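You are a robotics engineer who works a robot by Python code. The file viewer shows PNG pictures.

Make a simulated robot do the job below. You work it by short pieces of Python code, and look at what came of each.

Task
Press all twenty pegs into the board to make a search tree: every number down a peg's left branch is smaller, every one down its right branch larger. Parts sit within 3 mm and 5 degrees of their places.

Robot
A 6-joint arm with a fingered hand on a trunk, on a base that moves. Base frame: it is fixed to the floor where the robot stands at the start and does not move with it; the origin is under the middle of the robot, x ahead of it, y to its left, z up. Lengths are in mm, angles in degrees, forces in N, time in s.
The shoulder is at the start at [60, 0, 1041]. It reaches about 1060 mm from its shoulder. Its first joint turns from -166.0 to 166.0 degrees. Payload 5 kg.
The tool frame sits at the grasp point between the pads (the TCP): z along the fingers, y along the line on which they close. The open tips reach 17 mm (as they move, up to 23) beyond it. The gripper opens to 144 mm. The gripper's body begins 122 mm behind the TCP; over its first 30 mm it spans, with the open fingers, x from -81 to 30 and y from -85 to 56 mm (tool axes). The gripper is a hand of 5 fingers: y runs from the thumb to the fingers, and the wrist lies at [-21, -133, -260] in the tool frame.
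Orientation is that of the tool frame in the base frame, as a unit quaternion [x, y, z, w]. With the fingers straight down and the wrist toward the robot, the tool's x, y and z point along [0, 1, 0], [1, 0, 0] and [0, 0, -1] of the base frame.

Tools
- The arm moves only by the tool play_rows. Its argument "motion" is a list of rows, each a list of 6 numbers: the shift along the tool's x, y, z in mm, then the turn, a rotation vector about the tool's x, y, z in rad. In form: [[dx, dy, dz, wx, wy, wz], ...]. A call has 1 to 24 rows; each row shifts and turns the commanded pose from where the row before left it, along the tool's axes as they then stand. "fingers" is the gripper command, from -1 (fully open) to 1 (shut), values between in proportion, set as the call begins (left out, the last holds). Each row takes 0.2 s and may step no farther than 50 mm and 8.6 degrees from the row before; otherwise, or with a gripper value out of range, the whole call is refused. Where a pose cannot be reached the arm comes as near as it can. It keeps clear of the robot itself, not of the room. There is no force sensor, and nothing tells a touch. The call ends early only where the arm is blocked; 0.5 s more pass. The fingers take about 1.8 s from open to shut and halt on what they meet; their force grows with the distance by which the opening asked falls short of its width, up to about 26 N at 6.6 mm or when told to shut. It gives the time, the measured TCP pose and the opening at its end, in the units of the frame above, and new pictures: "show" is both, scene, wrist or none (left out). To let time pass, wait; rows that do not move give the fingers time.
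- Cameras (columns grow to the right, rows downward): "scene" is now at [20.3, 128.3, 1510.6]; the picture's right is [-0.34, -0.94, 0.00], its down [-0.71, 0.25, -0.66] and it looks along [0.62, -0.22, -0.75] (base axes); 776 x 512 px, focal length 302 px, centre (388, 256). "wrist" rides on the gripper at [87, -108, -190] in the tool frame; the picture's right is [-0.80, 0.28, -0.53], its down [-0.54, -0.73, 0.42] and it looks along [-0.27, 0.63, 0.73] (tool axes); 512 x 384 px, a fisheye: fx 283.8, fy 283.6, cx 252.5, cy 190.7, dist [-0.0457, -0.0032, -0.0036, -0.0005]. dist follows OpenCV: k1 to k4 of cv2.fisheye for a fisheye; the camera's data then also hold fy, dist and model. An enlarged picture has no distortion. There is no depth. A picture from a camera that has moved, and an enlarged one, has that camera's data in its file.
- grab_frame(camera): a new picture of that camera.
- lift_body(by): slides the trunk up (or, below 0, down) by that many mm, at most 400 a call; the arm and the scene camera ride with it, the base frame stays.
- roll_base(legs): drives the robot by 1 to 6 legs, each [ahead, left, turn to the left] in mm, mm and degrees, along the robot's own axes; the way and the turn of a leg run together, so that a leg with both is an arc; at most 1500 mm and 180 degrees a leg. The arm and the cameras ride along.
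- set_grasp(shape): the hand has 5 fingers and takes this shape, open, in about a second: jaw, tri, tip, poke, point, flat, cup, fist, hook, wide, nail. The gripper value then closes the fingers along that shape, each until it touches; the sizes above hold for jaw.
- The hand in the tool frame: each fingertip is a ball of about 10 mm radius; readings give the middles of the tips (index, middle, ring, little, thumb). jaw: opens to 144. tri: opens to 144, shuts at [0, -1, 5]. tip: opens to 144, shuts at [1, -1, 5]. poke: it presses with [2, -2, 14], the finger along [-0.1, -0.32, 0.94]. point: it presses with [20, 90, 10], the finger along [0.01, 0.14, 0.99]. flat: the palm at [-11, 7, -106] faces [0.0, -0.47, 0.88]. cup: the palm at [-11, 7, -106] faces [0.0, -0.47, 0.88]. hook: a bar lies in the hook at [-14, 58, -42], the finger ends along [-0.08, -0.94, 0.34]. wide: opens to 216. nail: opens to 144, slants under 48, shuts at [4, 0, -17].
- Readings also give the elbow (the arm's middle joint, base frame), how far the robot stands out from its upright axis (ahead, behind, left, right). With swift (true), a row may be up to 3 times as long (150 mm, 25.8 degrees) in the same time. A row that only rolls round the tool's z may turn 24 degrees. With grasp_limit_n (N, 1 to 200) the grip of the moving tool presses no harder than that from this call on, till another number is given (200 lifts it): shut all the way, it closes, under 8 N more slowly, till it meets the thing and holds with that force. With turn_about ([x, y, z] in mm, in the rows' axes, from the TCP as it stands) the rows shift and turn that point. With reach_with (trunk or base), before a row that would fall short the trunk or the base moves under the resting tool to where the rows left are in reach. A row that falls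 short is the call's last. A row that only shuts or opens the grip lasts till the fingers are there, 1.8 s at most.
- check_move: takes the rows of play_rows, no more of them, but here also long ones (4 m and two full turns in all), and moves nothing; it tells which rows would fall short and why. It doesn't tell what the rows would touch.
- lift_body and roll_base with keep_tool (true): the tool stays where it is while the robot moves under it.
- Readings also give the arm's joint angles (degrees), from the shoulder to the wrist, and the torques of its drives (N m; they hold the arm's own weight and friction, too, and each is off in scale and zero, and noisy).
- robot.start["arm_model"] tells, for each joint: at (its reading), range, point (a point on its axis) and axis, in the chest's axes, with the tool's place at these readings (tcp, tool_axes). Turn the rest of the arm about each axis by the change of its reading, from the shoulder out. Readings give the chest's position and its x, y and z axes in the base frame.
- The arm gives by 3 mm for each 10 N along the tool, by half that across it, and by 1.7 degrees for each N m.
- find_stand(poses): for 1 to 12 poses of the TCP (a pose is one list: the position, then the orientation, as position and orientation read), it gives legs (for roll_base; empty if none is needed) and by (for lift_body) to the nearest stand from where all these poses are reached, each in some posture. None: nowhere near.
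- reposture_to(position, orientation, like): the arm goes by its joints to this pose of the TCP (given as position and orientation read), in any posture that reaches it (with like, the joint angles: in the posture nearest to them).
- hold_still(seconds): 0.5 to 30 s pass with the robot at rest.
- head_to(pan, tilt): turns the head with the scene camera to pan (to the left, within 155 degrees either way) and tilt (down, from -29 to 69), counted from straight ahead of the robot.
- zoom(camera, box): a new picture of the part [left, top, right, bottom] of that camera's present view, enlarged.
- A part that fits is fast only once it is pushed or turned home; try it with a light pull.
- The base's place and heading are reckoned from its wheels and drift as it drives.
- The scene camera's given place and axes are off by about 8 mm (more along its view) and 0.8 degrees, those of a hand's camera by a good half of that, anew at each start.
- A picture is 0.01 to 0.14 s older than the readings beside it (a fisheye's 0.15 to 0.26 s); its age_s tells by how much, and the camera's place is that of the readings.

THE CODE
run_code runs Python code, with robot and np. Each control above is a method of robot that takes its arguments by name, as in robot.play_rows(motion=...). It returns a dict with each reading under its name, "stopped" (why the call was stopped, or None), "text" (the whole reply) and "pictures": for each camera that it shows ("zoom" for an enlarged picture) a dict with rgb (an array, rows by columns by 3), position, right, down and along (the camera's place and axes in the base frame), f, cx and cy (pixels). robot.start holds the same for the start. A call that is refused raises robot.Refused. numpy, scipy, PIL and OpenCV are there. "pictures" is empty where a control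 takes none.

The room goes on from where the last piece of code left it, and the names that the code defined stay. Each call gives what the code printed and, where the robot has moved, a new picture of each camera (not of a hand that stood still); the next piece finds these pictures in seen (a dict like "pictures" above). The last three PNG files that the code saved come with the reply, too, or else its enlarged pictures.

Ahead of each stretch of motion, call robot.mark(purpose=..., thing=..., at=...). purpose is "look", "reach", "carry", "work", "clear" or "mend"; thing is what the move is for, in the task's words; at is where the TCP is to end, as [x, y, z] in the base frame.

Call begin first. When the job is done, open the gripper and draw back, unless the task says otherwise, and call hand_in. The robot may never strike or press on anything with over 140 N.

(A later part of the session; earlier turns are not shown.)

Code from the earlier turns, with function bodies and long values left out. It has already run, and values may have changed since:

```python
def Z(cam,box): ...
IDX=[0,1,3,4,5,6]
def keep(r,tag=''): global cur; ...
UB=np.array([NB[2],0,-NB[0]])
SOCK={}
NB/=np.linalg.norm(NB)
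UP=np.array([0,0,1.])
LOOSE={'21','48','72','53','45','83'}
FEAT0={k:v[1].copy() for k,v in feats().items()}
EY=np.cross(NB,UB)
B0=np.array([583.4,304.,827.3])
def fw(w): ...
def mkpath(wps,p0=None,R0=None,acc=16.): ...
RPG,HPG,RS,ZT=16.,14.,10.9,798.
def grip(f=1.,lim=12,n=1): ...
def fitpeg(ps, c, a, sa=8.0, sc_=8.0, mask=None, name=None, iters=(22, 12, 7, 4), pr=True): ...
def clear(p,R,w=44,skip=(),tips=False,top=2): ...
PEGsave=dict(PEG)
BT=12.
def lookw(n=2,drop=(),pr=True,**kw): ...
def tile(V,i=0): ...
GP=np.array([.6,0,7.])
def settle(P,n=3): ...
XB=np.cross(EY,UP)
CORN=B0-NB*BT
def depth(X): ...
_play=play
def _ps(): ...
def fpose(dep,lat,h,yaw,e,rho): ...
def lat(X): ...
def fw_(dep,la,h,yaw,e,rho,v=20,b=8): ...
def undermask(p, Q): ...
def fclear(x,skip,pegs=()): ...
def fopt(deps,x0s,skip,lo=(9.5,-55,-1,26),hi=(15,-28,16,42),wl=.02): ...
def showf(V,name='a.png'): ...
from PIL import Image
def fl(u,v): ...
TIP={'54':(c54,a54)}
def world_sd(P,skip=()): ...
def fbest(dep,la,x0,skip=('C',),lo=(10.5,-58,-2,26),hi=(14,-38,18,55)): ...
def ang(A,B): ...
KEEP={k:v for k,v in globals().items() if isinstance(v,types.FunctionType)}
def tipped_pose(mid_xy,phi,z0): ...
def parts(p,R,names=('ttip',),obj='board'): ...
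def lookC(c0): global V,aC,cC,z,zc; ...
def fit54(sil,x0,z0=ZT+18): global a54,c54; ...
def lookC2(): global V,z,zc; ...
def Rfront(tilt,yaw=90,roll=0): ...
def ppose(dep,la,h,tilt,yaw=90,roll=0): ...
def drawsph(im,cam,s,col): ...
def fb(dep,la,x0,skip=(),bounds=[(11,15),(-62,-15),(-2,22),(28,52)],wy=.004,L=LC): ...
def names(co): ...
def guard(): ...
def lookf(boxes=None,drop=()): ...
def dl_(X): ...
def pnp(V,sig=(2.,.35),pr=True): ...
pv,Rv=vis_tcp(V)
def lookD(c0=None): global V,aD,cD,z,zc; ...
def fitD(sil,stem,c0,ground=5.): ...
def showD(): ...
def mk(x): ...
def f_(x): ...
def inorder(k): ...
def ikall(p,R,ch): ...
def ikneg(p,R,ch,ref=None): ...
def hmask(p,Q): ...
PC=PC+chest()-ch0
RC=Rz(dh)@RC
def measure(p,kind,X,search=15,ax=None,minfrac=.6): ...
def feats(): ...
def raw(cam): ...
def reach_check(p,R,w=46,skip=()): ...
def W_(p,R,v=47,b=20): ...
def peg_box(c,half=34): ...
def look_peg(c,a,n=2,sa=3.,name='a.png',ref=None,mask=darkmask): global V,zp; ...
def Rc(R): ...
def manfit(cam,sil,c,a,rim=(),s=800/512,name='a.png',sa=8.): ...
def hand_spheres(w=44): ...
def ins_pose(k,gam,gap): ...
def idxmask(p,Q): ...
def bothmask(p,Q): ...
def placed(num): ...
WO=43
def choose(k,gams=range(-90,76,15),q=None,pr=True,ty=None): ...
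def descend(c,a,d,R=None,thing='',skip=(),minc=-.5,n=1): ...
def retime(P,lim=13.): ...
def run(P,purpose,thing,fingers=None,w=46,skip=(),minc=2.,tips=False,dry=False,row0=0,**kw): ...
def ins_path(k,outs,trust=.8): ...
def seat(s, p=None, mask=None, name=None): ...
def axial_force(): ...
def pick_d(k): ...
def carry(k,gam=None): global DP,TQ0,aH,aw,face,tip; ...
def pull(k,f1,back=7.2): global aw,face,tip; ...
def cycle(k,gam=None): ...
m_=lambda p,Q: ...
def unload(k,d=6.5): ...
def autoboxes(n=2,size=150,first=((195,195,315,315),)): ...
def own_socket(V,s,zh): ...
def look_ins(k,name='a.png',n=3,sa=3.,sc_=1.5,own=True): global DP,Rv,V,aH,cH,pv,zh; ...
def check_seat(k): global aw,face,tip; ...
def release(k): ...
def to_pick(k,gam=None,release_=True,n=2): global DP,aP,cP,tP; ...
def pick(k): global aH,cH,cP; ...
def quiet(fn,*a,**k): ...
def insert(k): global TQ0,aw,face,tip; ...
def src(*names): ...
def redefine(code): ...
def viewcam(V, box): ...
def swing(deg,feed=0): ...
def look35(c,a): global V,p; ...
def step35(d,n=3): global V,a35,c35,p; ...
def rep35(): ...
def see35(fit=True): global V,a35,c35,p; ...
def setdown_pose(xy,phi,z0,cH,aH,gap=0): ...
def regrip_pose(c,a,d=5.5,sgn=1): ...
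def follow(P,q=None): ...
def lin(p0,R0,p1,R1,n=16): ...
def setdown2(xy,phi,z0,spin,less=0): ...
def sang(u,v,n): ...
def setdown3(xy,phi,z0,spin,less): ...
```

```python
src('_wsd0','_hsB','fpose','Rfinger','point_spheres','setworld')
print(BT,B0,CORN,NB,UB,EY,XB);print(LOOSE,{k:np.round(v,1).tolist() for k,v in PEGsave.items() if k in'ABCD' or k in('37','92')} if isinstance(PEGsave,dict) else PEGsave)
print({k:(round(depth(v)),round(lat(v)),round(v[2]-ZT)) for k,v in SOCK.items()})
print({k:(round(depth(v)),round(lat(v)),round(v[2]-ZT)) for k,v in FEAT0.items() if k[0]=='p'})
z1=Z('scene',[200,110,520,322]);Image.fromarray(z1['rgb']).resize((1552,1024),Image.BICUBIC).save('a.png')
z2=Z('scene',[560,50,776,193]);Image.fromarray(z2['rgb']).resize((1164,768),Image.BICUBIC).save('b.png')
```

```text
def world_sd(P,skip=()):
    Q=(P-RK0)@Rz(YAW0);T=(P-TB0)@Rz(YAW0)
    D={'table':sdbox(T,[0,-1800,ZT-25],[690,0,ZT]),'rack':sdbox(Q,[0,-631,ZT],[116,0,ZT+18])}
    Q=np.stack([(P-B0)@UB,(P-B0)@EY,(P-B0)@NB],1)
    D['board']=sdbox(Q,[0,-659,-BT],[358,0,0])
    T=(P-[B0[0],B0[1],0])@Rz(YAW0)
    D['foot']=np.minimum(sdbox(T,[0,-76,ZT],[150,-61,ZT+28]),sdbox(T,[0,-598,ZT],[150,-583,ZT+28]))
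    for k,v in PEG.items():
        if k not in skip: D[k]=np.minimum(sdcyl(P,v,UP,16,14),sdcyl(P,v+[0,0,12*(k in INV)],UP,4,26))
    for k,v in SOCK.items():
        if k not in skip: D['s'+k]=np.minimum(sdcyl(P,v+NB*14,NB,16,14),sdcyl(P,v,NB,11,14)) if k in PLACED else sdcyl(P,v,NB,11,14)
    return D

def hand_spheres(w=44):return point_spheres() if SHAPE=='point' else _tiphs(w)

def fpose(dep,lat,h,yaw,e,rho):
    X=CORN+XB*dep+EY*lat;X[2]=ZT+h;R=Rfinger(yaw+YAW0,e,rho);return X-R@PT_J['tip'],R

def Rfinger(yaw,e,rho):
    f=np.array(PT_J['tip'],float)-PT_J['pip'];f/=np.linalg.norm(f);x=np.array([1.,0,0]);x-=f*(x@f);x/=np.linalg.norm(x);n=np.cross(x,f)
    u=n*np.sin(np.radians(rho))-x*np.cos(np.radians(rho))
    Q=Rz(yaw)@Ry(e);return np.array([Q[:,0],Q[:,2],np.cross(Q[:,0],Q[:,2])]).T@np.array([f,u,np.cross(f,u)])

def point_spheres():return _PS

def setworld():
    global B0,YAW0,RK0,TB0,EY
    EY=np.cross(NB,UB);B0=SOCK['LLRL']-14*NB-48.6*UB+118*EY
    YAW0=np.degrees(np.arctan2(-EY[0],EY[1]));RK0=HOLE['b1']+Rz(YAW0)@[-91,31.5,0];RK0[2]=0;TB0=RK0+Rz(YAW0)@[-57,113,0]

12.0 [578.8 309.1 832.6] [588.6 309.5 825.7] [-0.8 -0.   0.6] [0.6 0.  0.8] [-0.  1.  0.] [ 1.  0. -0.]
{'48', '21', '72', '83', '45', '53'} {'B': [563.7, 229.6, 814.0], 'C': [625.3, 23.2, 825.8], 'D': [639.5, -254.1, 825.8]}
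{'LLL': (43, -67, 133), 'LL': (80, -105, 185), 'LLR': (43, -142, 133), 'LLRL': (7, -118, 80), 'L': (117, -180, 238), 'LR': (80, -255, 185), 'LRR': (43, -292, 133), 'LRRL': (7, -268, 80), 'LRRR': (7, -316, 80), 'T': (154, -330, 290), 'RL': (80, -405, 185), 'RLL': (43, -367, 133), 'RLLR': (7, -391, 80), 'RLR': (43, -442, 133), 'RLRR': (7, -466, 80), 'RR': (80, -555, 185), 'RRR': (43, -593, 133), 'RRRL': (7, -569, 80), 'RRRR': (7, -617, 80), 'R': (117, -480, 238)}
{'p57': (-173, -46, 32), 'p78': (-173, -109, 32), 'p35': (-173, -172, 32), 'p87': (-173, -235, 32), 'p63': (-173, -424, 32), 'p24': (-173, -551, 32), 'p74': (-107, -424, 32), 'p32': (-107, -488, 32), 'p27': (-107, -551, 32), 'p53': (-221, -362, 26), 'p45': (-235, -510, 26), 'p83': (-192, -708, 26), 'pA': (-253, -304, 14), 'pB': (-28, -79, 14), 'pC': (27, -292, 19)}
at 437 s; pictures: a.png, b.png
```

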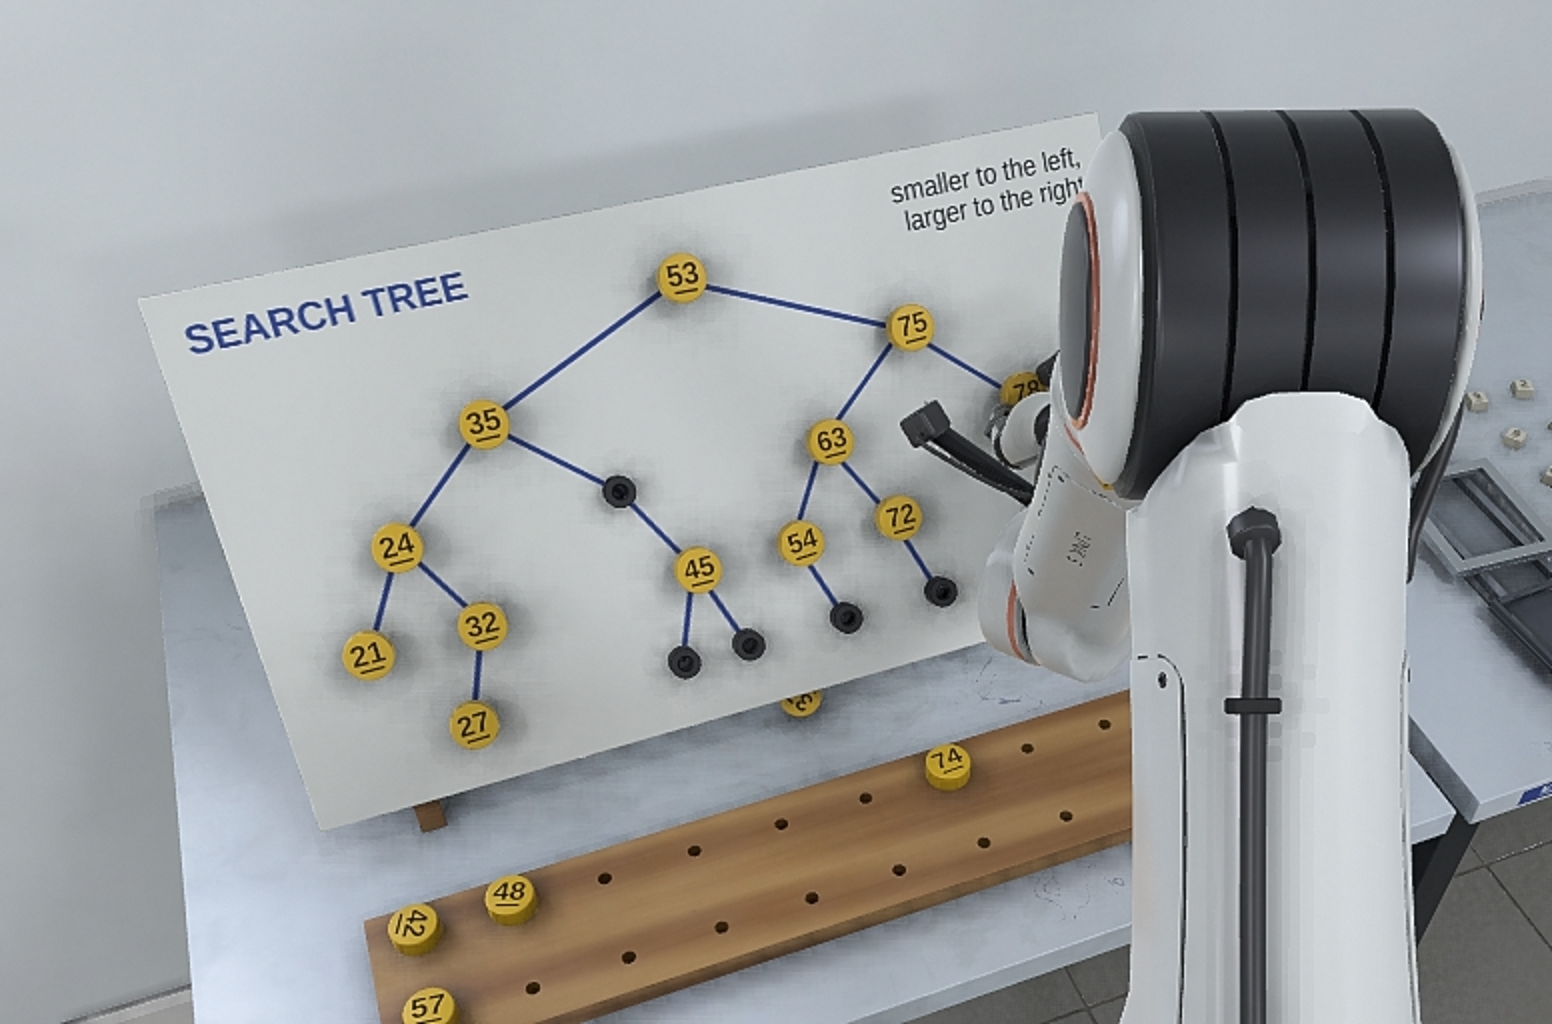

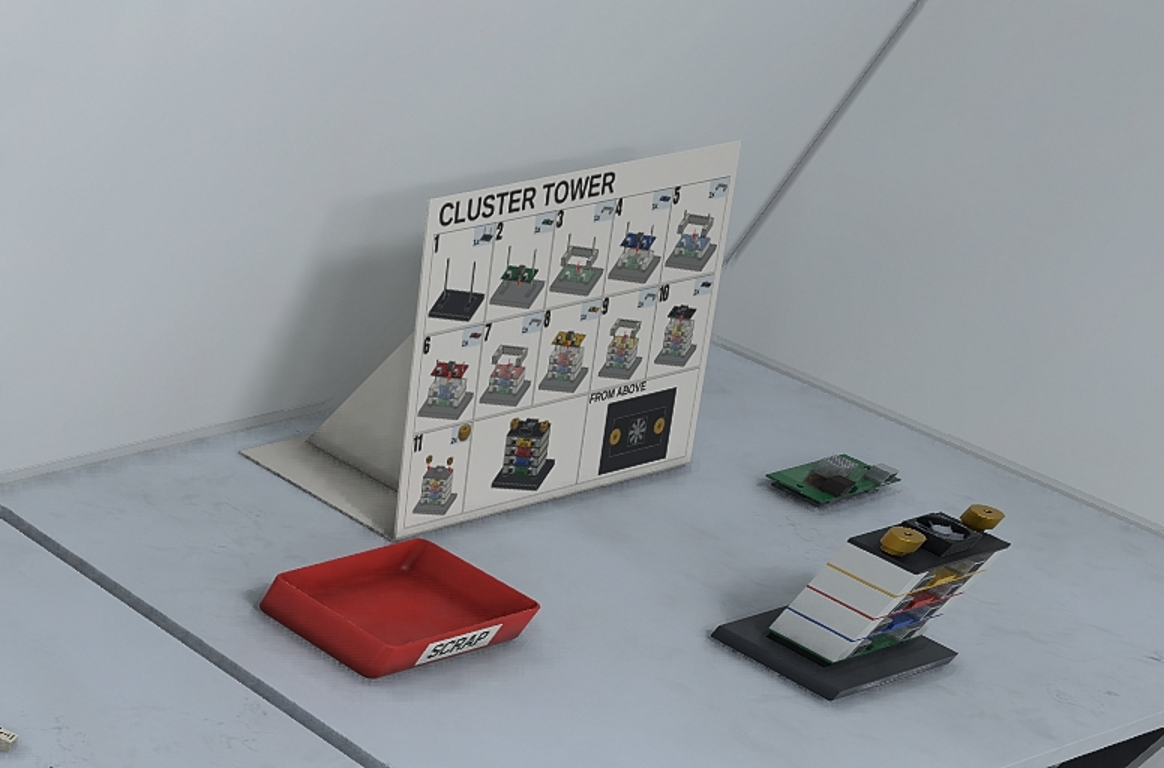

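```python
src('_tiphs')
cC,aC=TIP['37'];print(depth(cC),lat(cC),cC[2]-ZT,aC)
L37=lat(cC-7*aC)
for tl in(56,60,63):
  for dep,h in((-3,12),(0,12),(3,12),(0,14),(-3,15),(-6,17)):
    p_,R_=ppose(dep,L37,h,tl);print(tl,dep,h,clear(p_,R_,32,skip=['37'],top=5,tips=True))
```

```text
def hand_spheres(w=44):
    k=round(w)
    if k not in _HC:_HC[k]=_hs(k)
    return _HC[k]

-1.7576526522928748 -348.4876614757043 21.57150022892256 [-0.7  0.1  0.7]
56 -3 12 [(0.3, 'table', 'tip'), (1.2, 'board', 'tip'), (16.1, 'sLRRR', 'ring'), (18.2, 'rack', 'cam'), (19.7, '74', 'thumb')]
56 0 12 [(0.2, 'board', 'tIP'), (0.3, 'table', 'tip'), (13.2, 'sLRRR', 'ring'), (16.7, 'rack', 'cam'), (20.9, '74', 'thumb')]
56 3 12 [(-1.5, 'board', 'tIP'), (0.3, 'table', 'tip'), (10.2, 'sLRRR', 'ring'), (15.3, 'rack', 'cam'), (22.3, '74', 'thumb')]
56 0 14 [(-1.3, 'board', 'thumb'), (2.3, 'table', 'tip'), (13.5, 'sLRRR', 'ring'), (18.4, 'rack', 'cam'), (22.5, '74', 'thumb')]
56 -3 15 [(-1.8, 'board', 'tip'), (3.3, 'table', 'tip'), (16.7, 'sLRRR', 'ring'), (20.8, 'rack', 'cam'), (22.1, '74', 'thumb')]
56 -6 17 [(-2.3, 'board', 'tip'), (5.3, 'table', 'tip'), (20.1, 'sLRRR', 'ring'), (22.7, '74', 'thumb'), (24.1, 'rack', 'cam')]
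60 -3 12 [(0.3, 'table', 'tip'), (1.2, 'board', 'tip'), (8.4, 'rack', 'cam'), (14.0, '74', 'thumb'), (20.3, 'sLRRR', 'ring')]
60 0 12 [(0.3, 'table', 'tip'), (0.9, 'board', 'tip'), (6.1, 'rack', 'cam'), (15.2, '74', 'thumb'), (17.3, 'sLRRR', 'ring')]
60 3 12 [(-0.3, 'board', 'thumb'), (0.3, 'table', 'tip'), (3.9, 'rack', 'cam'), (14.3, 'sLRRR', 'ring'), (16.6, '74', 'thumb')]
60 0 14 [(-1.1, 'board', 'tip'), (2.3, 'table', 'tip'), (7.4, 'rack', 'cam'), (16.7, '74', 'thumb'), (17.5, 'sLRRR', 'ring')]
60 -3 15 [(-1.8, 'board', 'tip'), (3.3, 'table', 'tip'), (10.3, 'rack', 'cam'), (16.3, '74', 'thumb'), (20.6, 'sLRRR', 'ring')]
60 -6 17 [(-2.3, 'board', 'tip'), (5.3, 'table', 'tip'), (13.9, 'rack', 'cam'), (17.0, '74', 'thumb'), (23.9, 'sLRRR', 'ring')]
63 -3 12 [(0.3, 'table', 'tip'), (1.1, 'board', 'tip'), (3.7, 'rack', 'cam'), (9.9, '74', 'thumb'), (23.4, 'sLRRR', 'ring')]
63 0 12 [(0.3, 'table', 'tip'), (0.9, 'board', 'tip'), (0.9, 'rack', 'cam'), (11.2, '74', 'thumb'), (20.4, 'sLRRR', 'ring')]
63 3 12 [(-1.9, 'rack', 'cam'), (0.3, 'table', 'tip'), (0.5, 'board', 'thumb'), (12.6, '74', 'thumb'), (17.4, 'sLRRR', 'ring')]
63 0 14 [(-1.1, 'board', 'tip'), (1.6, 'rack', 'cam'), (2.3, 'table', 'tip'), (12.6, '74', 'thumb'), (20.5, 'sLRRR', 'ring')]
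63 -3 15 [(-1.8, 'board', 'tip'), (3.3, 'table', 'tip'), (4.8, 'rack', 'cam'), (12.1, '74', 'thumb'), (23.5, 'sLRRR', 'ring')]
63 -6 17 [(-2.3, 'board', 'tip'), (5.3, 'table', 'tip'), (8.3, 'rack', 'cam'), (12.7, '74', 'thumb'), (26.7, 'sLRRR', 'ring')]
at 437 s; pictures: none, as the robot has not moved
```

```python
for tl,yw in((58,83),(60,83),(60,80)):
  for dep,h in((-28,16),(0,11.5),(2,11.5),(3,14),(0,14)):
    p_,R_=ppose(dep,L37,h,tl,yw);print(tl,yw,dep,h,clear(p_,R_,42 if h!=14 else 28,skip=['37'],top=4,tips=True),parts(p_,R_,('idx','thumb','tIP','iDIP')))
release('78')
ph,Rh=ppose(-30,L37,17,59,83);DP=np.array([-.5,-1,2.5])
P=settle(retime(mkpath([(PC+NB*45,RC,32,30),W_(ph+[-35,0,45],Rh,47,25),W_(ph,Rh,16,0)])))
run(P,'reach','peg 37',w=WO,skip=['RR'],minc=3,tips=True)
V=lookw(3,first=(peg_box(cC-7*aC,42),));zp=tile(V)
cC,aC=fitpeg([zp],cC,aC,mask=hmask,name='a.png',sa=5,sc_=3,iters=(14,8,4));print(depth(cC),lat(cC),cC[2]-ZT)
X=pv+Rv@GP;print('GP',depth(X),lat(X),X[2]-ZT)
```

```text
58 83 -28 16 [(4.4, 'table', 'tip'), (10.9, 'rack', 'thumb'), (12.4, 'board', 'tip'), (12.7, '74', 'thumb')] {'idx': 14.4, 'thumb': 25.7, 'tIP': 32.3, 'iDIP': 16.5}
58 83 0 11.5 [(-0.4, 'board', 'iDIP'), (-0.1, 'table', 'tip'), (11.2, 'sLRRR', 'ring'), (19.2, 'rack', 'cam')] {'idx': 0.6, 'thumb': 3.8, 'tIP': 5.1, 'iDIP': -0.5}
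58 83 2 11.5 [(-1.5, 'board', 'iDIP'), (-0.1, 'table', 'tip'), (9.2, 'sLRRR', 'ring'), (17.6, 'rack', 'cam')] {'idx': -0.4, 'thumb': 2.7, 'tIP': 3.3, 'iDIP': -1.6}
58 83 3 14 [(-3.8, 'board', 'iDIP'), (2.3, 'table', 'tip'), (8.9, 'sLRRR', 'ring'), (18.6, 'rack', 'cam')] {'idx': -3.1, 'thumb': 0.0, 'tIP': 1.4, 'iDIP': -4.1}
58 83 0 14 [(-2.2, 'board', 'iDIP'), (2.3, 'table', 'tip'), (11.8, 'sLRRR', 'ring'), (20.8, 'rack', 'cam')] {'idx': -1.4, 'thumb': 1.8, 'tIP': 4.4, 'iDIP': -2.5}
60 83 -28 16 [(4.4, 'table', 'tip'), (9.3, 'rack', 'thumb'), (10.7, '74', 'thumb'), (12.4, 'board', 'tip')] {'idx': 14.6, 'thumb': 26.0, 'tIP': 32.9, 'iDIP': 16.9}
60 83 0 11.5 [(-0.1, 'table', 'tip'), (0.1, 'board', 'iDIP'), (13.2, 'sLRRR', 'ring'), (15.6, 'rack', 'cam')] {'idx': 1.1, 'thumb': 4.3, 'tIP': 5.8, 'iDIP': 0.0}
60 83 2 11.5 [(-1.1, 'board', 'iDIP'), (-0.1, 'table', 'tip'), (11.2, 'sLRRR', 'ring'), (13.9, 'rack', 'cam')] {'idx': 0.0, 'thumb': 3.2, 'tIP': 4.1, 'iDIP': -1.1}
60 83 3 14 [(-3.3, 'board', 'iDIP'), (2.3, 'table', 'tip'), (10.8, 'sLRRR', 'ring'), (14.5, 'rack', 'cam')] {'idx': -2.7, 'thumb': 0.6, 'tIP': 2.1, 'iDIP': -3.6}
60 83 0 14 [(-1.7, 'board', 'iDIP'), (2.3, 'table', 'tip'), (13.7, 'sLRRR', 'ring'), (16.9, 'rack', 'cam')] {'idx': -1.0, 'thumb': 2.3, 'tIP': 5.0, 'iDIP': -2.0}
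60 80 -28 16 [(4.4, 'table', 'tip'), (8.5, 'rack', 'thumb'), (11.4, 'board', 'tip'), (12.9, '74', 'thumb')] {'idx': 13.1, 'thumb': 27.8, 'tIP': 34.8, 'iDIP': 14.6}
60 80 0 11.5 [(-1.3, 'board', 'iDIP'), (-0.1, 'table', 'tip'), (11.5, 'sLRRR', 'ring'), (16.2, 'rack', 'thumb')] {'idx': -0.0, 'thumb': 5.4, 'tIP': 7.6, 'iDIP': -1.3}
60 80 2 11.5 [(-2.4, 'board', 'iDIP'), (-0.1, 'table', 'tip'), (9.5, 'sLRRR', 'ring'), (16.7, 'rack', 'thumb')] {'idx': -1.1, 'thumb': 4.2, 'tIP': 5.8, 'iDIP': -2.4}
60 80 3 14 [(-4.6, 'board', 'iDIP'), (2.3, 'table', 'tip'), (9.1, 'sLRRR', 'ring'), (17.9, 'rack', 'cam')] {'idx': -3.7, 'thumb': 1.6, 'tIP': 4.0, 'iDIP': -5.1}
60 80 0 14 [(-3.1, 'board', 'iDIP'), (2.3, 'table', 'tip'), (12.1, 'sLRRR', 'ring'), (18.6, 'rack', 'thumb')] {'idx': -2.2, 'thumb': 3.5, 'tIP': 6.9, 'iDIP': -3.5}
t 437.9 pos [ 674.  -240.2  993. ] err [ 3.2  1.8 -1. ] ang 0.56 open 41.7 q [ 18.  39. 112.  31. -58.  54.] chest z 1164.5
27 rows; ik err 0.0 max dq [1. 4. 5. 5. 7. 7.] min|J6| 58 end [ 21.  50. 117. -44. -70. -38.] 
   clear [(5.4, 'table', 'tip', 23), (10.2, 'rack', 'thumb', 23), (12.2, '74', 'thumb', 23), (14.4, 'board', 'tip', 22)]
t 443.2 pos [565.3 -40.1 820.1] err [-0.2 -0.7  1.4] ang 0.42 open 45.0 q [ 21.  50. 117. -45. -69. -37.] chest z 1164.5
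t 443.8 pos [565.2 -41.2 819.6] err [-0.3 -1.8  0.9] ang 0.43 open 45.0 q [ 21.  50. 117. -45. -69. -37.] chest z 1164.5
pnp 11 rms 0.51 [0.6, -2.44, -0.52, 0.15, -0.04, 0.01] sd [0.12, 0.13, 0.16, 0.03, 0.04, 0.03]
vis [565.8 -42.  818.8] DP [ 0.4 -2.6  0.1] dR [0.39, 0.41, -0.06] ['hb3', 'hb4', 'hb5', 'hf5', 'hf6', 'hb6', 'hf7', 'sRLRR', 'qRLL', 'qRLR', 'qRL']
peg face [596.9 -38.5 822.9] mid [601.3 -40.4 817.8] axis [-0.625, 0.271, 0.732] n 21 rms 0.57 sd [1.97, 0.88, 0.19, 1.16, 1.01]
-3.6249138247298163 -348.04523909243716 22.844669693379274
GP -29.209267799681097 -351.17167200672765 14.588553486954424
at 444 s; pictures: scene, wrist, a.png
```

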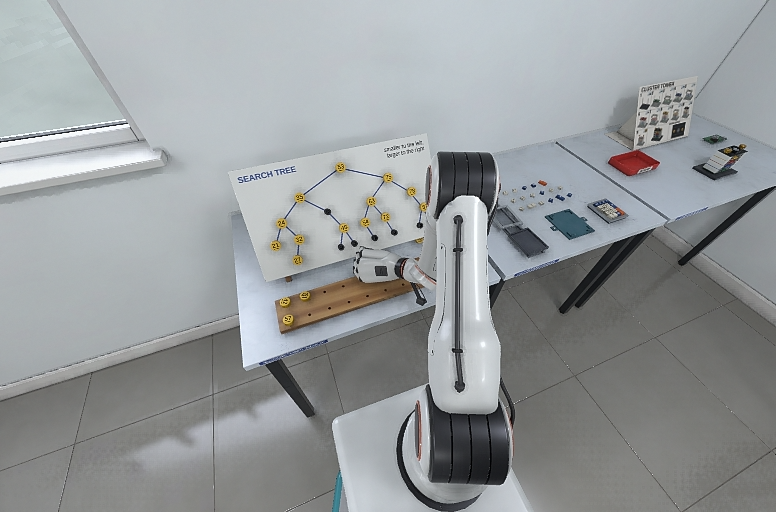

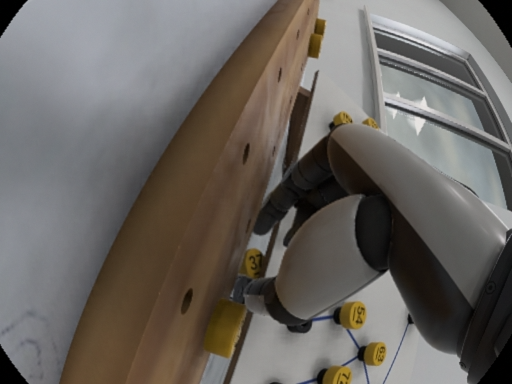

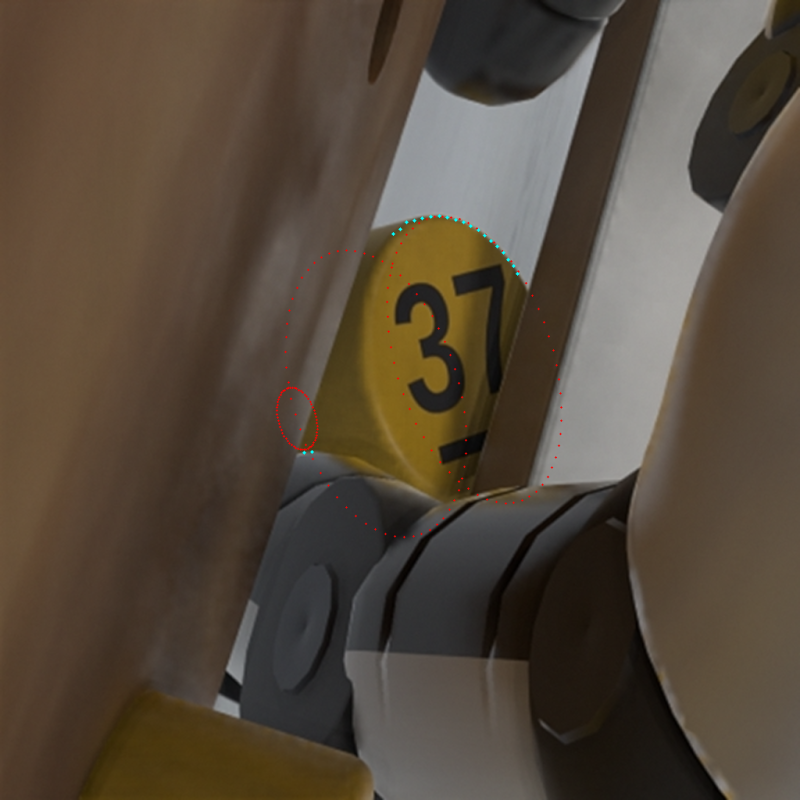

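```python
redefine('''
def ov(p,c=None,a=None,name='a.png',size=1000,balls=False):
    im=cv2.resize(p['rgb'],None,fx=2,fy=2,interpolation=cv2.INTER_CUBIC);im=np.clip(im.astype(float)**.8*3.2,0,255).astype(np.uint8)
    def dots(X,col):
        for q in proj(p,np.array(X)):
            if np.all(np.abs(q)<3000):cv2.circle(im,(int(2*q[0]),int(2*q[1])),1,col,-1)
    L=np.arange(-600,0,2.)
    dots([CORN+EY*l for l in L],(0,255,0));dots([B0+EY*l for l in L],(0,255,255))
    dots([RK0+Rz(YAW0)@[116,l,0]+[0,0,ZT+18] for l in L],(255,0,255))
    if c is not None:dots(np.vstack([circ(c-.4*a,a,15.5),circ(c-14*a,a,15.9),circ(c-26*a,a,4)])[::2],(255,0,0))
    if balls:
        for i in(0,4):
            X=pv+Rv@np.array(cur['fingertips'][i]);u=X-p['position'];dots(circ(X,u/np.linalg.norm(u),10.5)[::2],(0,0,255))
    Image.fromarray(im).resize((size,size)).save(name)
''')
cC,aC=TIP['37']
pz=zat(cC-3*aC,34);ov(pz,cC,aC,balls=True)
print(CORN[2]-ZT,B0[2]-ZT)
```

```text
25.604495559050747 32.48799912797347
at 444 s; pictures: a.png
```

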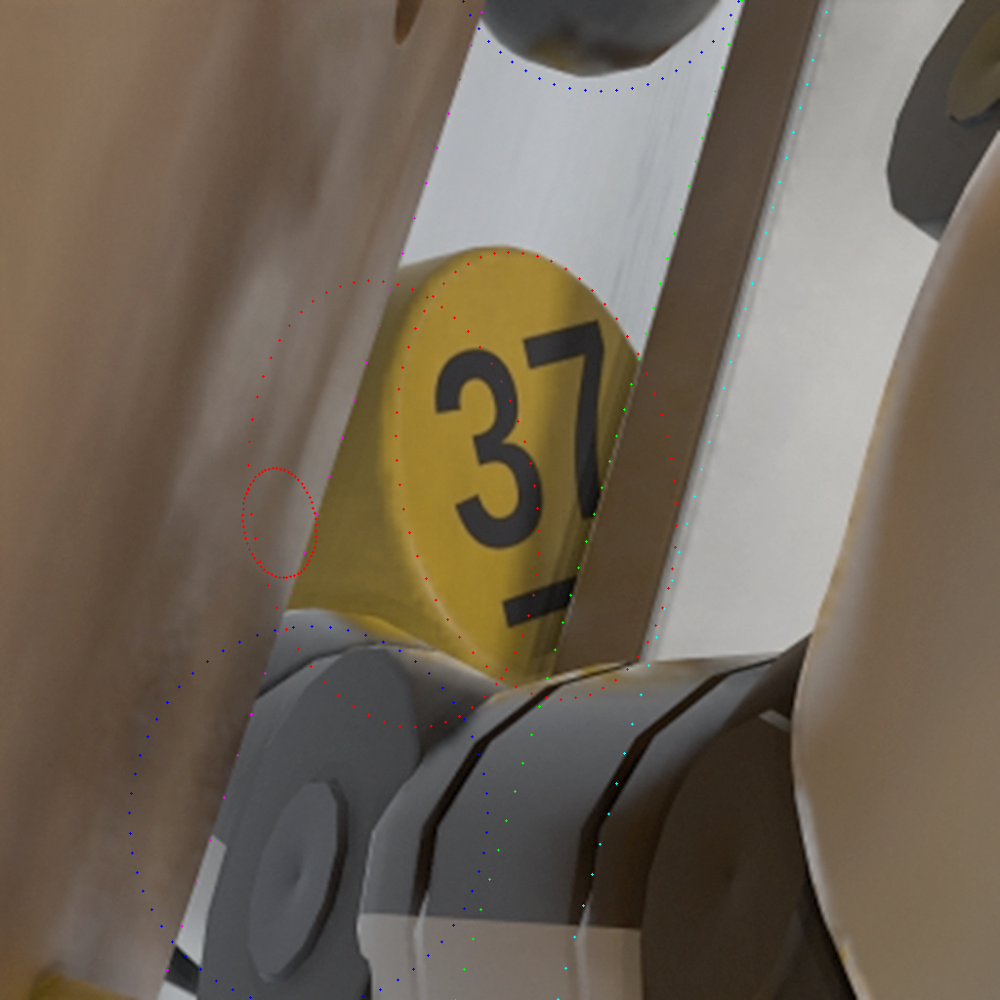

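```python
QT=np.array([.3,-.7,4.7])
redefine('''
def qpose(dep,la,h,tilt,yaw):
    X=CORN+XB*dep+EY*la;X[2]=ZT+h;R=Rfront(tilt,yaw);return X-R@QT,R
def qw(dep,la,h,tilt,yaw):
    p_,R_=qpose(dep,la,h,tilt,yaw);return p_-DP,Rc(R_)
def dlh(X):return np.array([depth(X),lat(X),X[2]-ZT]).round(1).tolist()
def lookq(c=None,a=None,n=3,half=34):
    global V,pz
    V=lookw(n,first=((205,205,300,300),),pr=False);pz=zat(pv+Rv@np.array([0,0,6.]),half);ov(pz,c,a,balls=True)
    print(len(V['meas']),'marks Q',dlh(pv+Rv@QT),'idx',dlh(pv+Rv@np.array(cur['fingertips'][0])),'thumb',dlh(pv+Rv@np.array(cur['fingertips'][4])),'DP',DP,'tips',cur['fingertips'][0],cur['fingertips'][4],cur['opening'],'torq',np.array(cur['joint torques'])[IDX].round(1).tolist())
''')
L37=lat(cC-8*aC);print(L37,dlh(pv+Rv@QT),np.array(cur['joint torques'])[IDX])
TQ0=np.array(cur['joint torques'])
W=[(*qw(-14,L37-.3,12.8,60,86),7,5),(*qw(1,L37-.3,11.8,60,86),4.5,0)]
run(settle(mkpath(W),2),'reach','peg 37',w=44,skip=['37'],minc=-3.5,tips=True)
lookq(cC,aC)
```

```text
-349.7246396457851 [-31.1, -351.7, 16.0] [ -0.1 -28.7  -6.2   0.7  -2.3   0.1]
8 rows; ik err 0.0 max dq [0. 1. 2. 1. 0. 0.] min|J6| 69 end [ 21.  53. 110. -48. -69. -36.] 
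   clear [(-0.9, 'table', 'tip', 5), (1.1, 'board', 'iDIP', 5), (8.1, 'rack', 'cam', 5), (8.9, '74', 'thumb', 0)]
t 445.9 pos [597.5 -37.8 815.1] err [ 0.1 -0.9  0.7] ang 0.71 open 40.1 q [ 20.  53. 110. -49. -69. -35.] chest z 1164.5
8 marks Q [0.7, -349.1, 13.4] idx [1.8, -323.5, 13.2] thumb [-2.4, -372.2, 12.8] DP [ 0.1 -1.7  1.7] tips [0.6, 24.9, 4.2] [1.7, -24.0, 3.7] 40.1 torq [-0.1, -29.8, -7.6, 1.1, -2.4, 0.0]
at 446 s; pictures: scene, wrist, a.png
```

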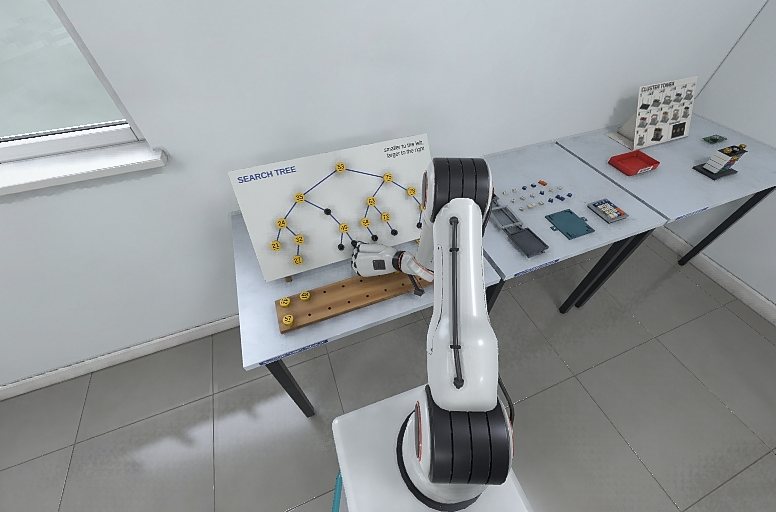

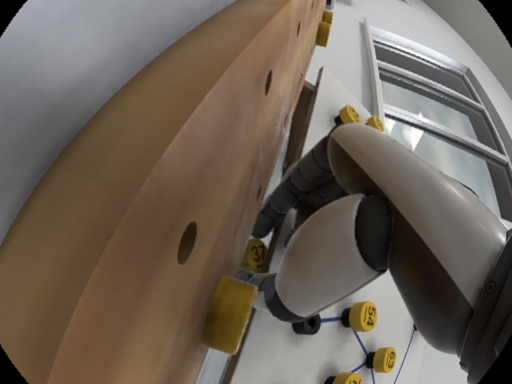

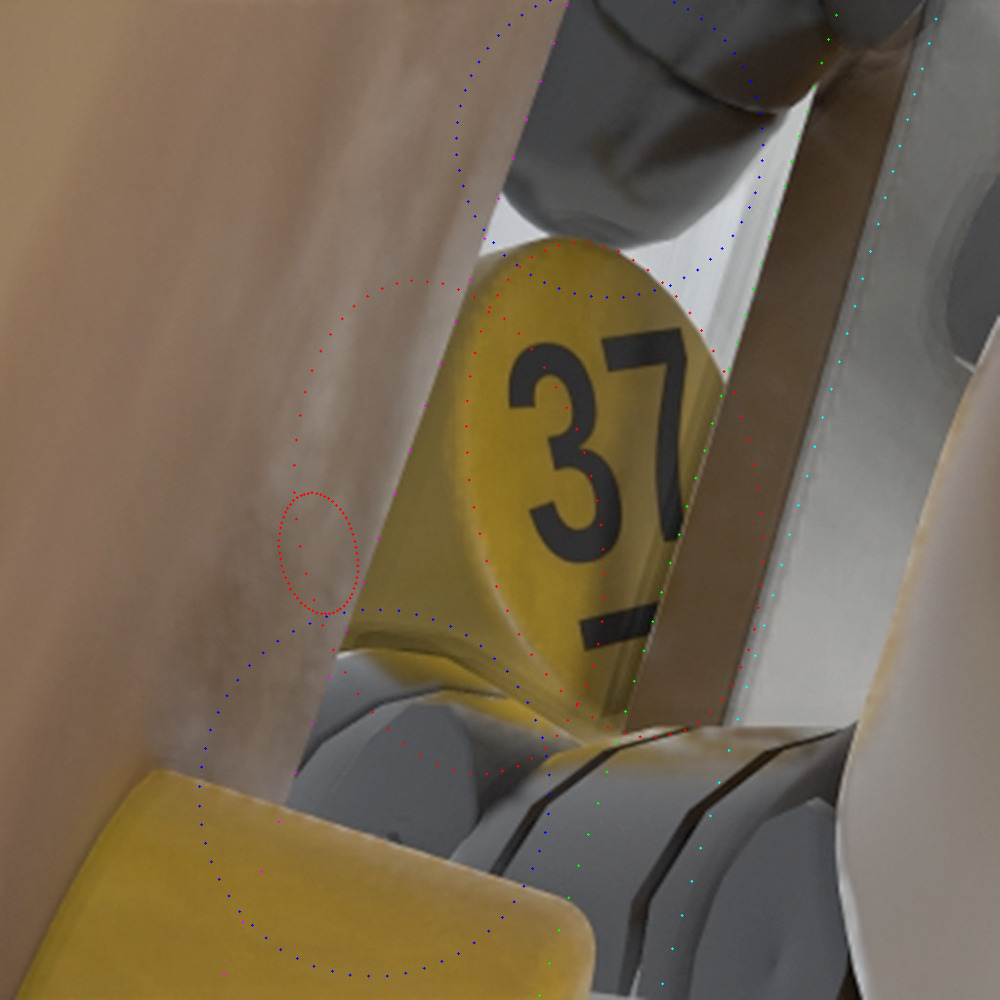

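```python
robot.mark(purpose='reach',thing='peg 37',at=(PC-XB*2-UP*2.8).round(1).tolist())
_play([(PC,RC),(PC-XB*.7-UP*.7,RC),(PC-XB*1.5-UP*1.8,RC)]+[(PC-XB*2-UP*2.8,RC)]*3,fw(48))
lookq(cC,aC)
```

```text
t 448.8 pos [595.8 -37.7 812.4] err [ 0.4 -0.7  0.8] ang 0.71 open 46.8 q [ 20.  53. 110. -49. -69. -35.] chest z 1164.5
6 marks Q [-1.6, -349.5, 9.8] idx [2.3, -313.7, 9.9] thumb [-4.4, -384.5, 11.2] DP [-0.2 -2.1  1. ] tips [-0.6, 35.3, 5.8] [-0.5, -35.8, 3.7] 46.8 torq [-0.2, -29.0, -6.9, 0.8, -1.8, 0.1]
at 449 s; pictures: scene, wrist, a.png
```

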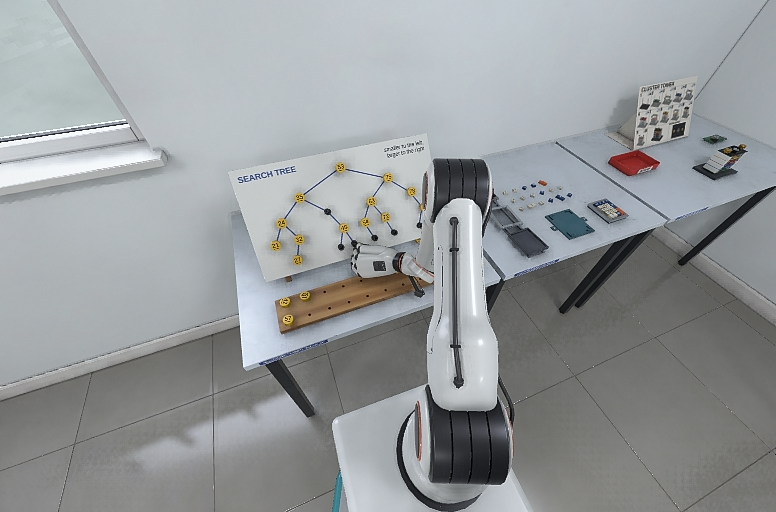

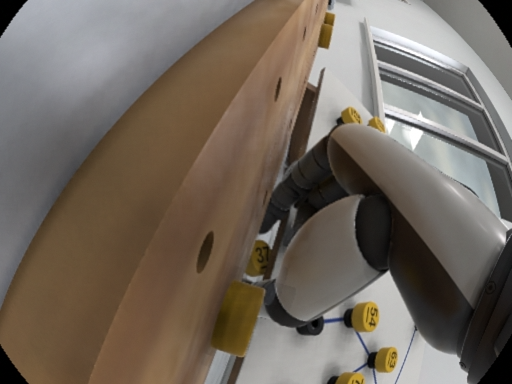

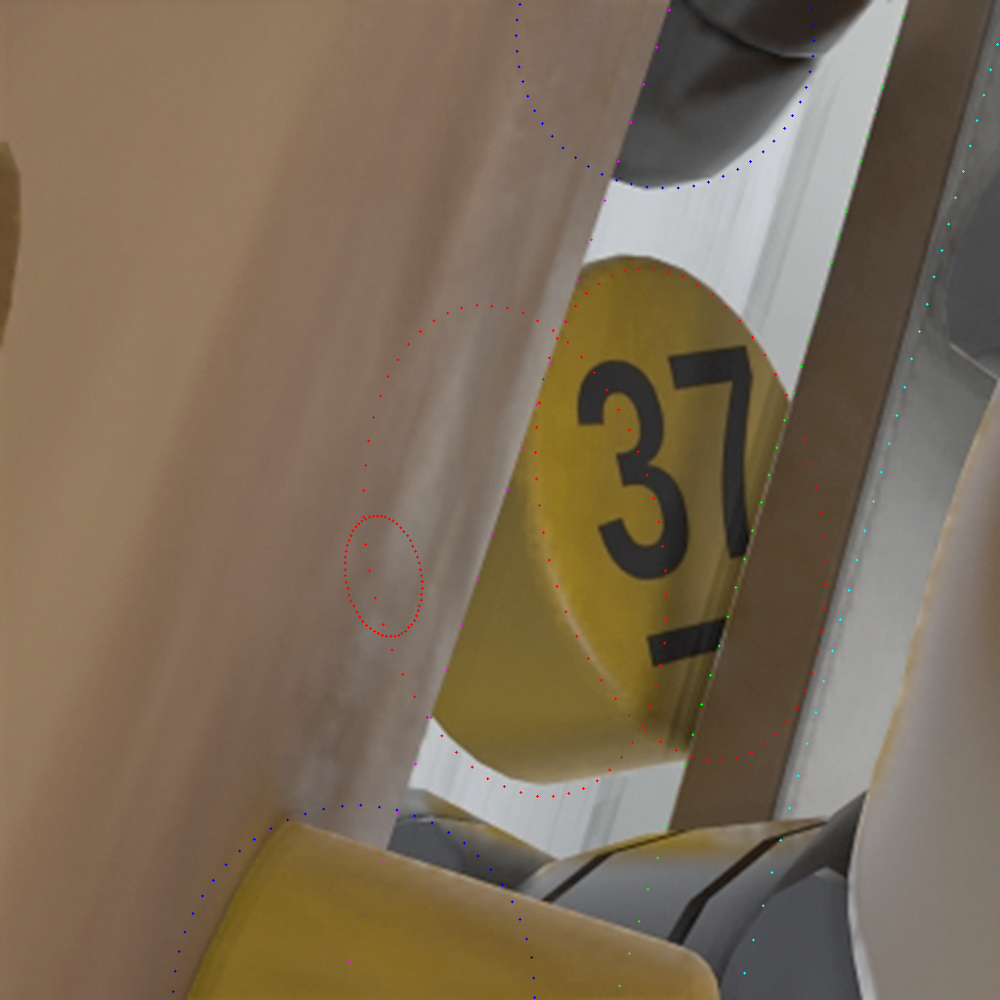

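```python
robot.mark(purpose='work',thing='peg 37',at=(PC-XB*1.5+UP*6).round(1).tolist())
r=grip(1.,8,2)
_play([(PC+UP*1.5,RC),(PC+UP*3-XB*.3,RC),(PC+UP*4.6-XB*.8,RC)]+[(PC+UP*6-XB*1.3,RC)]*3)
lookq(cC,aC)
redefine('''
def rackmask(p,Q):
    e=proj(p,[RK0+Rz(YAW0)@[116,l,0]+[0,0,ZT+18] for l in(-250,-560)]);n=np.array([-(e[1]-e[0])[1],(e[1]-e[0])[0]]);n/=np.linalg.norm(n)
    s=np.sign((proj(p,RK0+Rz(YAW0)@[116,-400,0]+[0,0,ZT+10])[0]-e[0])@n)
    return ((Q-e[0])@n)*s>-7
def lowmask(p,Q):return rackmask(p,Q)|undermask(p,Q)
''')
```

```text
t 449.7 open 32.8 tips [-0.1, 26.0, 5.7] [0.2, -28.2, 3.7] err [ 0.2 -0.3  1.1] None
t 451.4 pos [594.9 -37.3 817.8] err [ 0.8 -0.3  0.2] ang 0.82 open 22.7 q [ 20.  52. 111. -49. -69. -35.] chest z 1164.5
9 marks Q [-2.9, -348.2, 14.9] idx [-0.0, -328.1, 13.4] thumb [-5.6, -372.3, 14.5] DP [-0.3 -0.8  0. ] tips [0.8, 19.5, 6.8] [1.2, -24.9, 3.9] 22.7 torq [-0.0, -31.5, -8.0, 1.1, -2.7, -0.0]
at 451 s; pictures: scene, wrist, a.png
```

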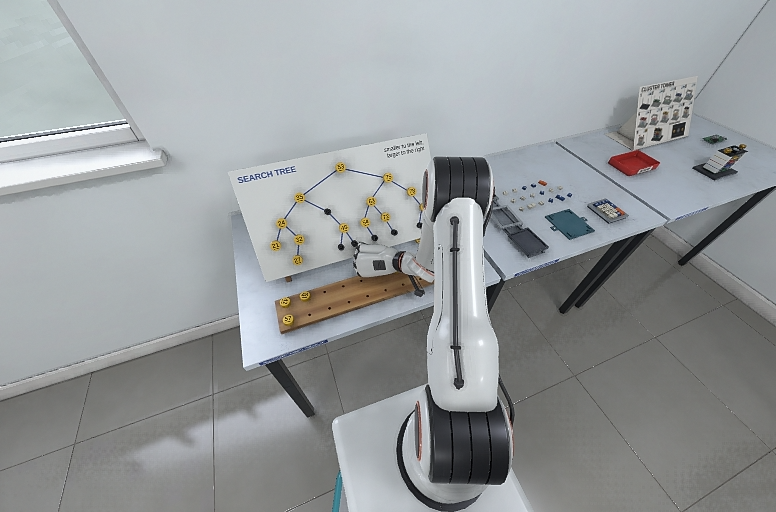

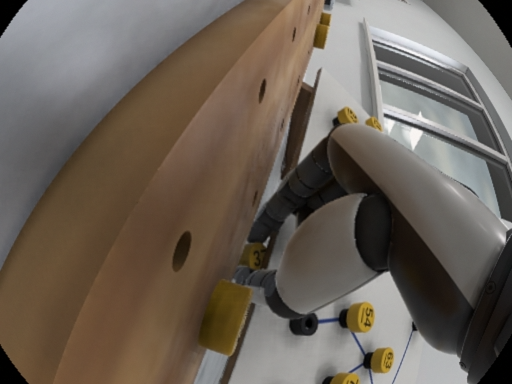

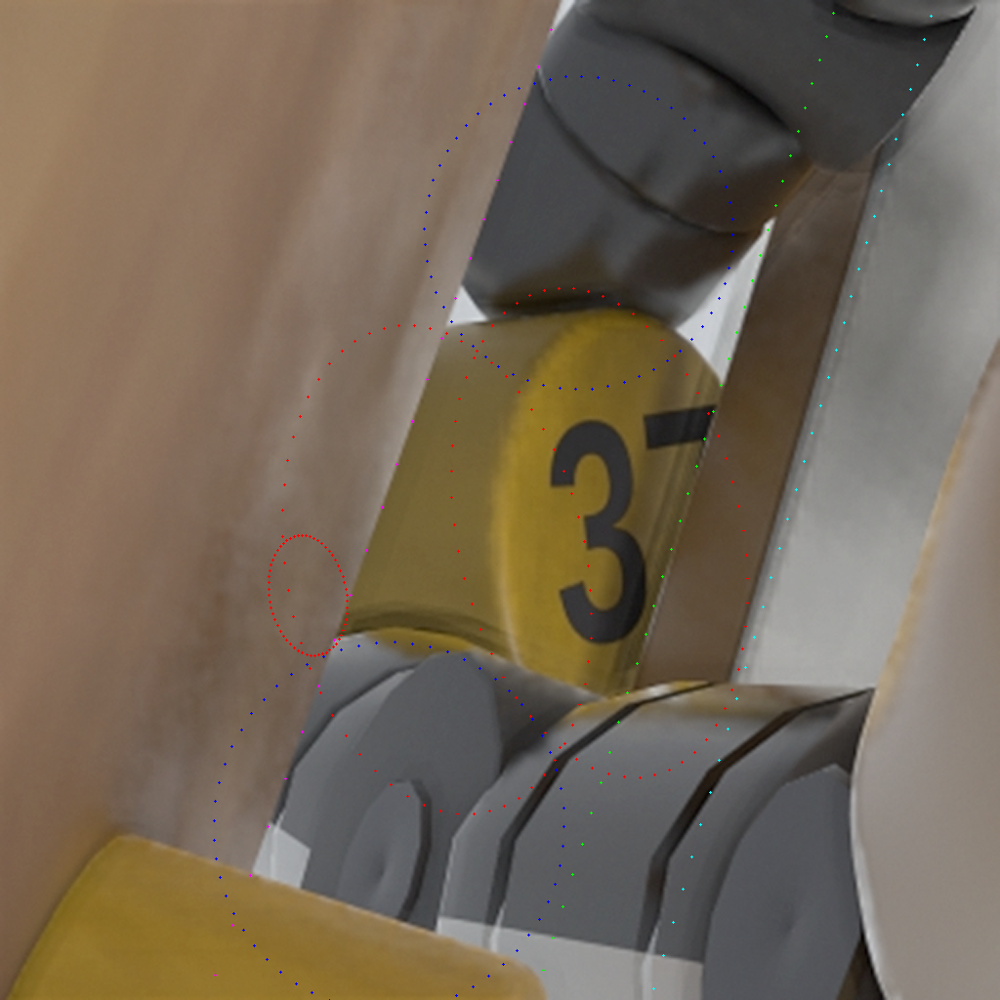

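```python
def rep(c,a):
    th=np.degrees(np.arctan2(-(a@XB),a[2]));tp=c-26.05*a
    print('face',dlh(c),'tilt fwd %.1f side %.1f'%(th,np.degrees(np.arcsin(a@EY))),'tip',dlh(tp),'low corner %.1f'%(tp[2]-ZT-3.8*np.sqrt(1-a[2]**2)),'edge gap %.1f'%((CORN+EY*lat(c)-c)@a))
    for i in(0,4):
        X=pv+Rv@np.array(cur['fingertips'][i]);d=X-c;print('  finger',i,'below face %.1f radial %.1f'%(-(d@a),np.linalg.norm(d-(d@a)*a)),'back of axis %.1f'%(d@np.cross(EY,a)))
sil=[(620,308),(660,320),(695,347),(720,385),(450,326),(500,319),(560,311)]
rim=[(580,318),(545,352),(515,405),(501,470),(500,540),(509,610),(522,660)]
c1,a1=manfit(pz,sil,cC+UP*2,aC+UP*.2,rim=rim,s=1000/512,sa=15);rep(c1,a1);ov(pz,c1,a1,balls=True)
```

```text
[600.4 -39.  824.3] [-0.601, 0.073, 0.796] [-1.1  0.3  0.8 -0.5  0.4  0.1 -0.3  0.2 -0.1  0.6  0.4 -0.1 -0.3 -0.4  0.4 -0.   0.2  0.2  0.2] sd [3.4 1.7 0.3 0.7 0.8]
face [-0.2, -348.7, 24.2] tilt fwd 36.9 side 5.3 tip [15.3, -351.1, 3.4] low corner 1.1 edge gap 1.0
  finger 0 below face 6.8 radial 22.2 back of axis -6.3
  finger 4 below face 6.6 radial 25.2 back of axis -10.1
at 451 s; pictures: a.png
```

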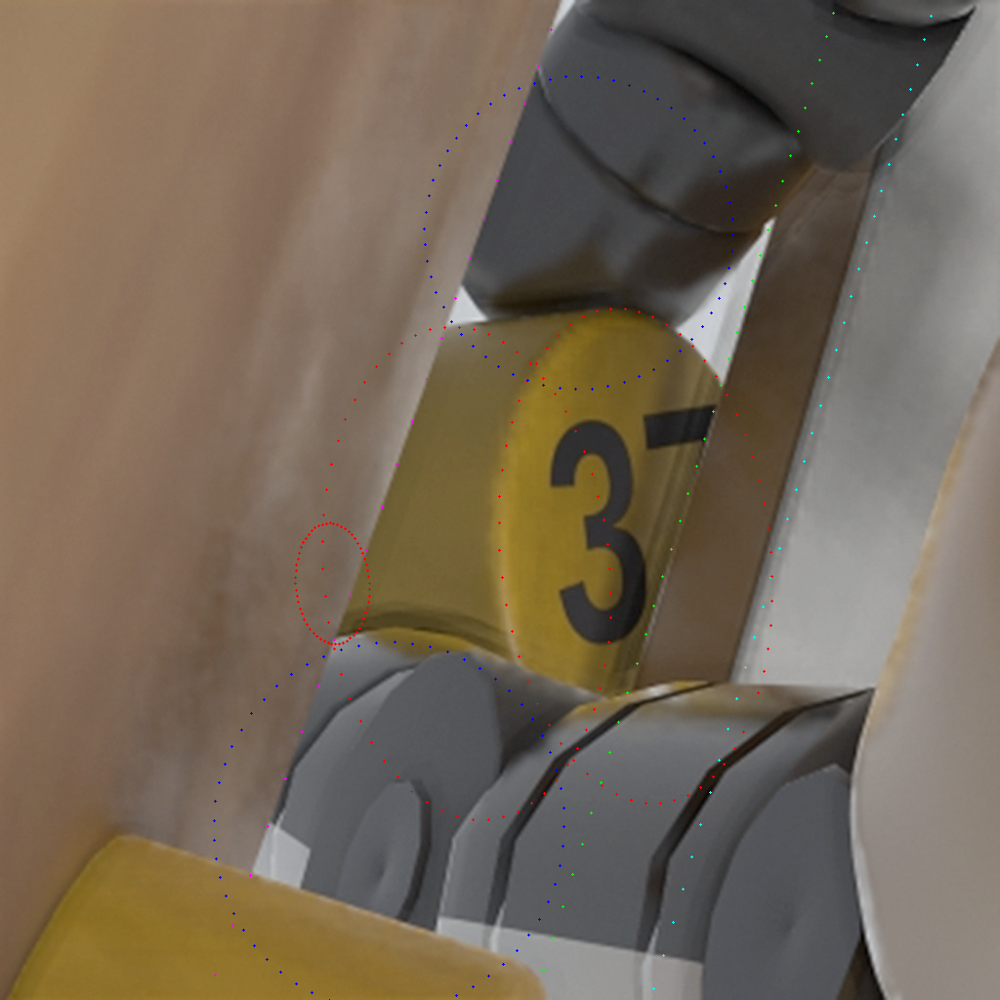

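```python
robot.mark(purpose='work',thing='peg 37',at=(PC-XB*3+UP*1.5).round(1).tolist())
_play([(PC-XB*1+UP*.5,RC),(PC-XB*2+UP*1,RC)]+[(PC-XB*3+UP*1.5,RC)]*3)
lookq(c1,a1)
```

```text
t 452.6 pos [591.5 -36.2 820.3] err [0.4 0.9 1.2] ang 0.82 open 23.4 q [ 21.  52. 112. -49. -69. -35.] chest z 1164.5
9 marks Q [-4.5, -347.9, 16.4] idx [-1.6, -327.9, 14.9] thumb [-7.4, -370.2, 16.2] DP [ 1.1 -0.5  0. ] tips [0.8, 19.5, 6.8] [1.2, -23.1, 3.6] 23.4 torq [0.1, -32.4, -8.1, 1.1, -2.8, -0.1]
at 453 s; pictures: scene, wrist, a.png
```

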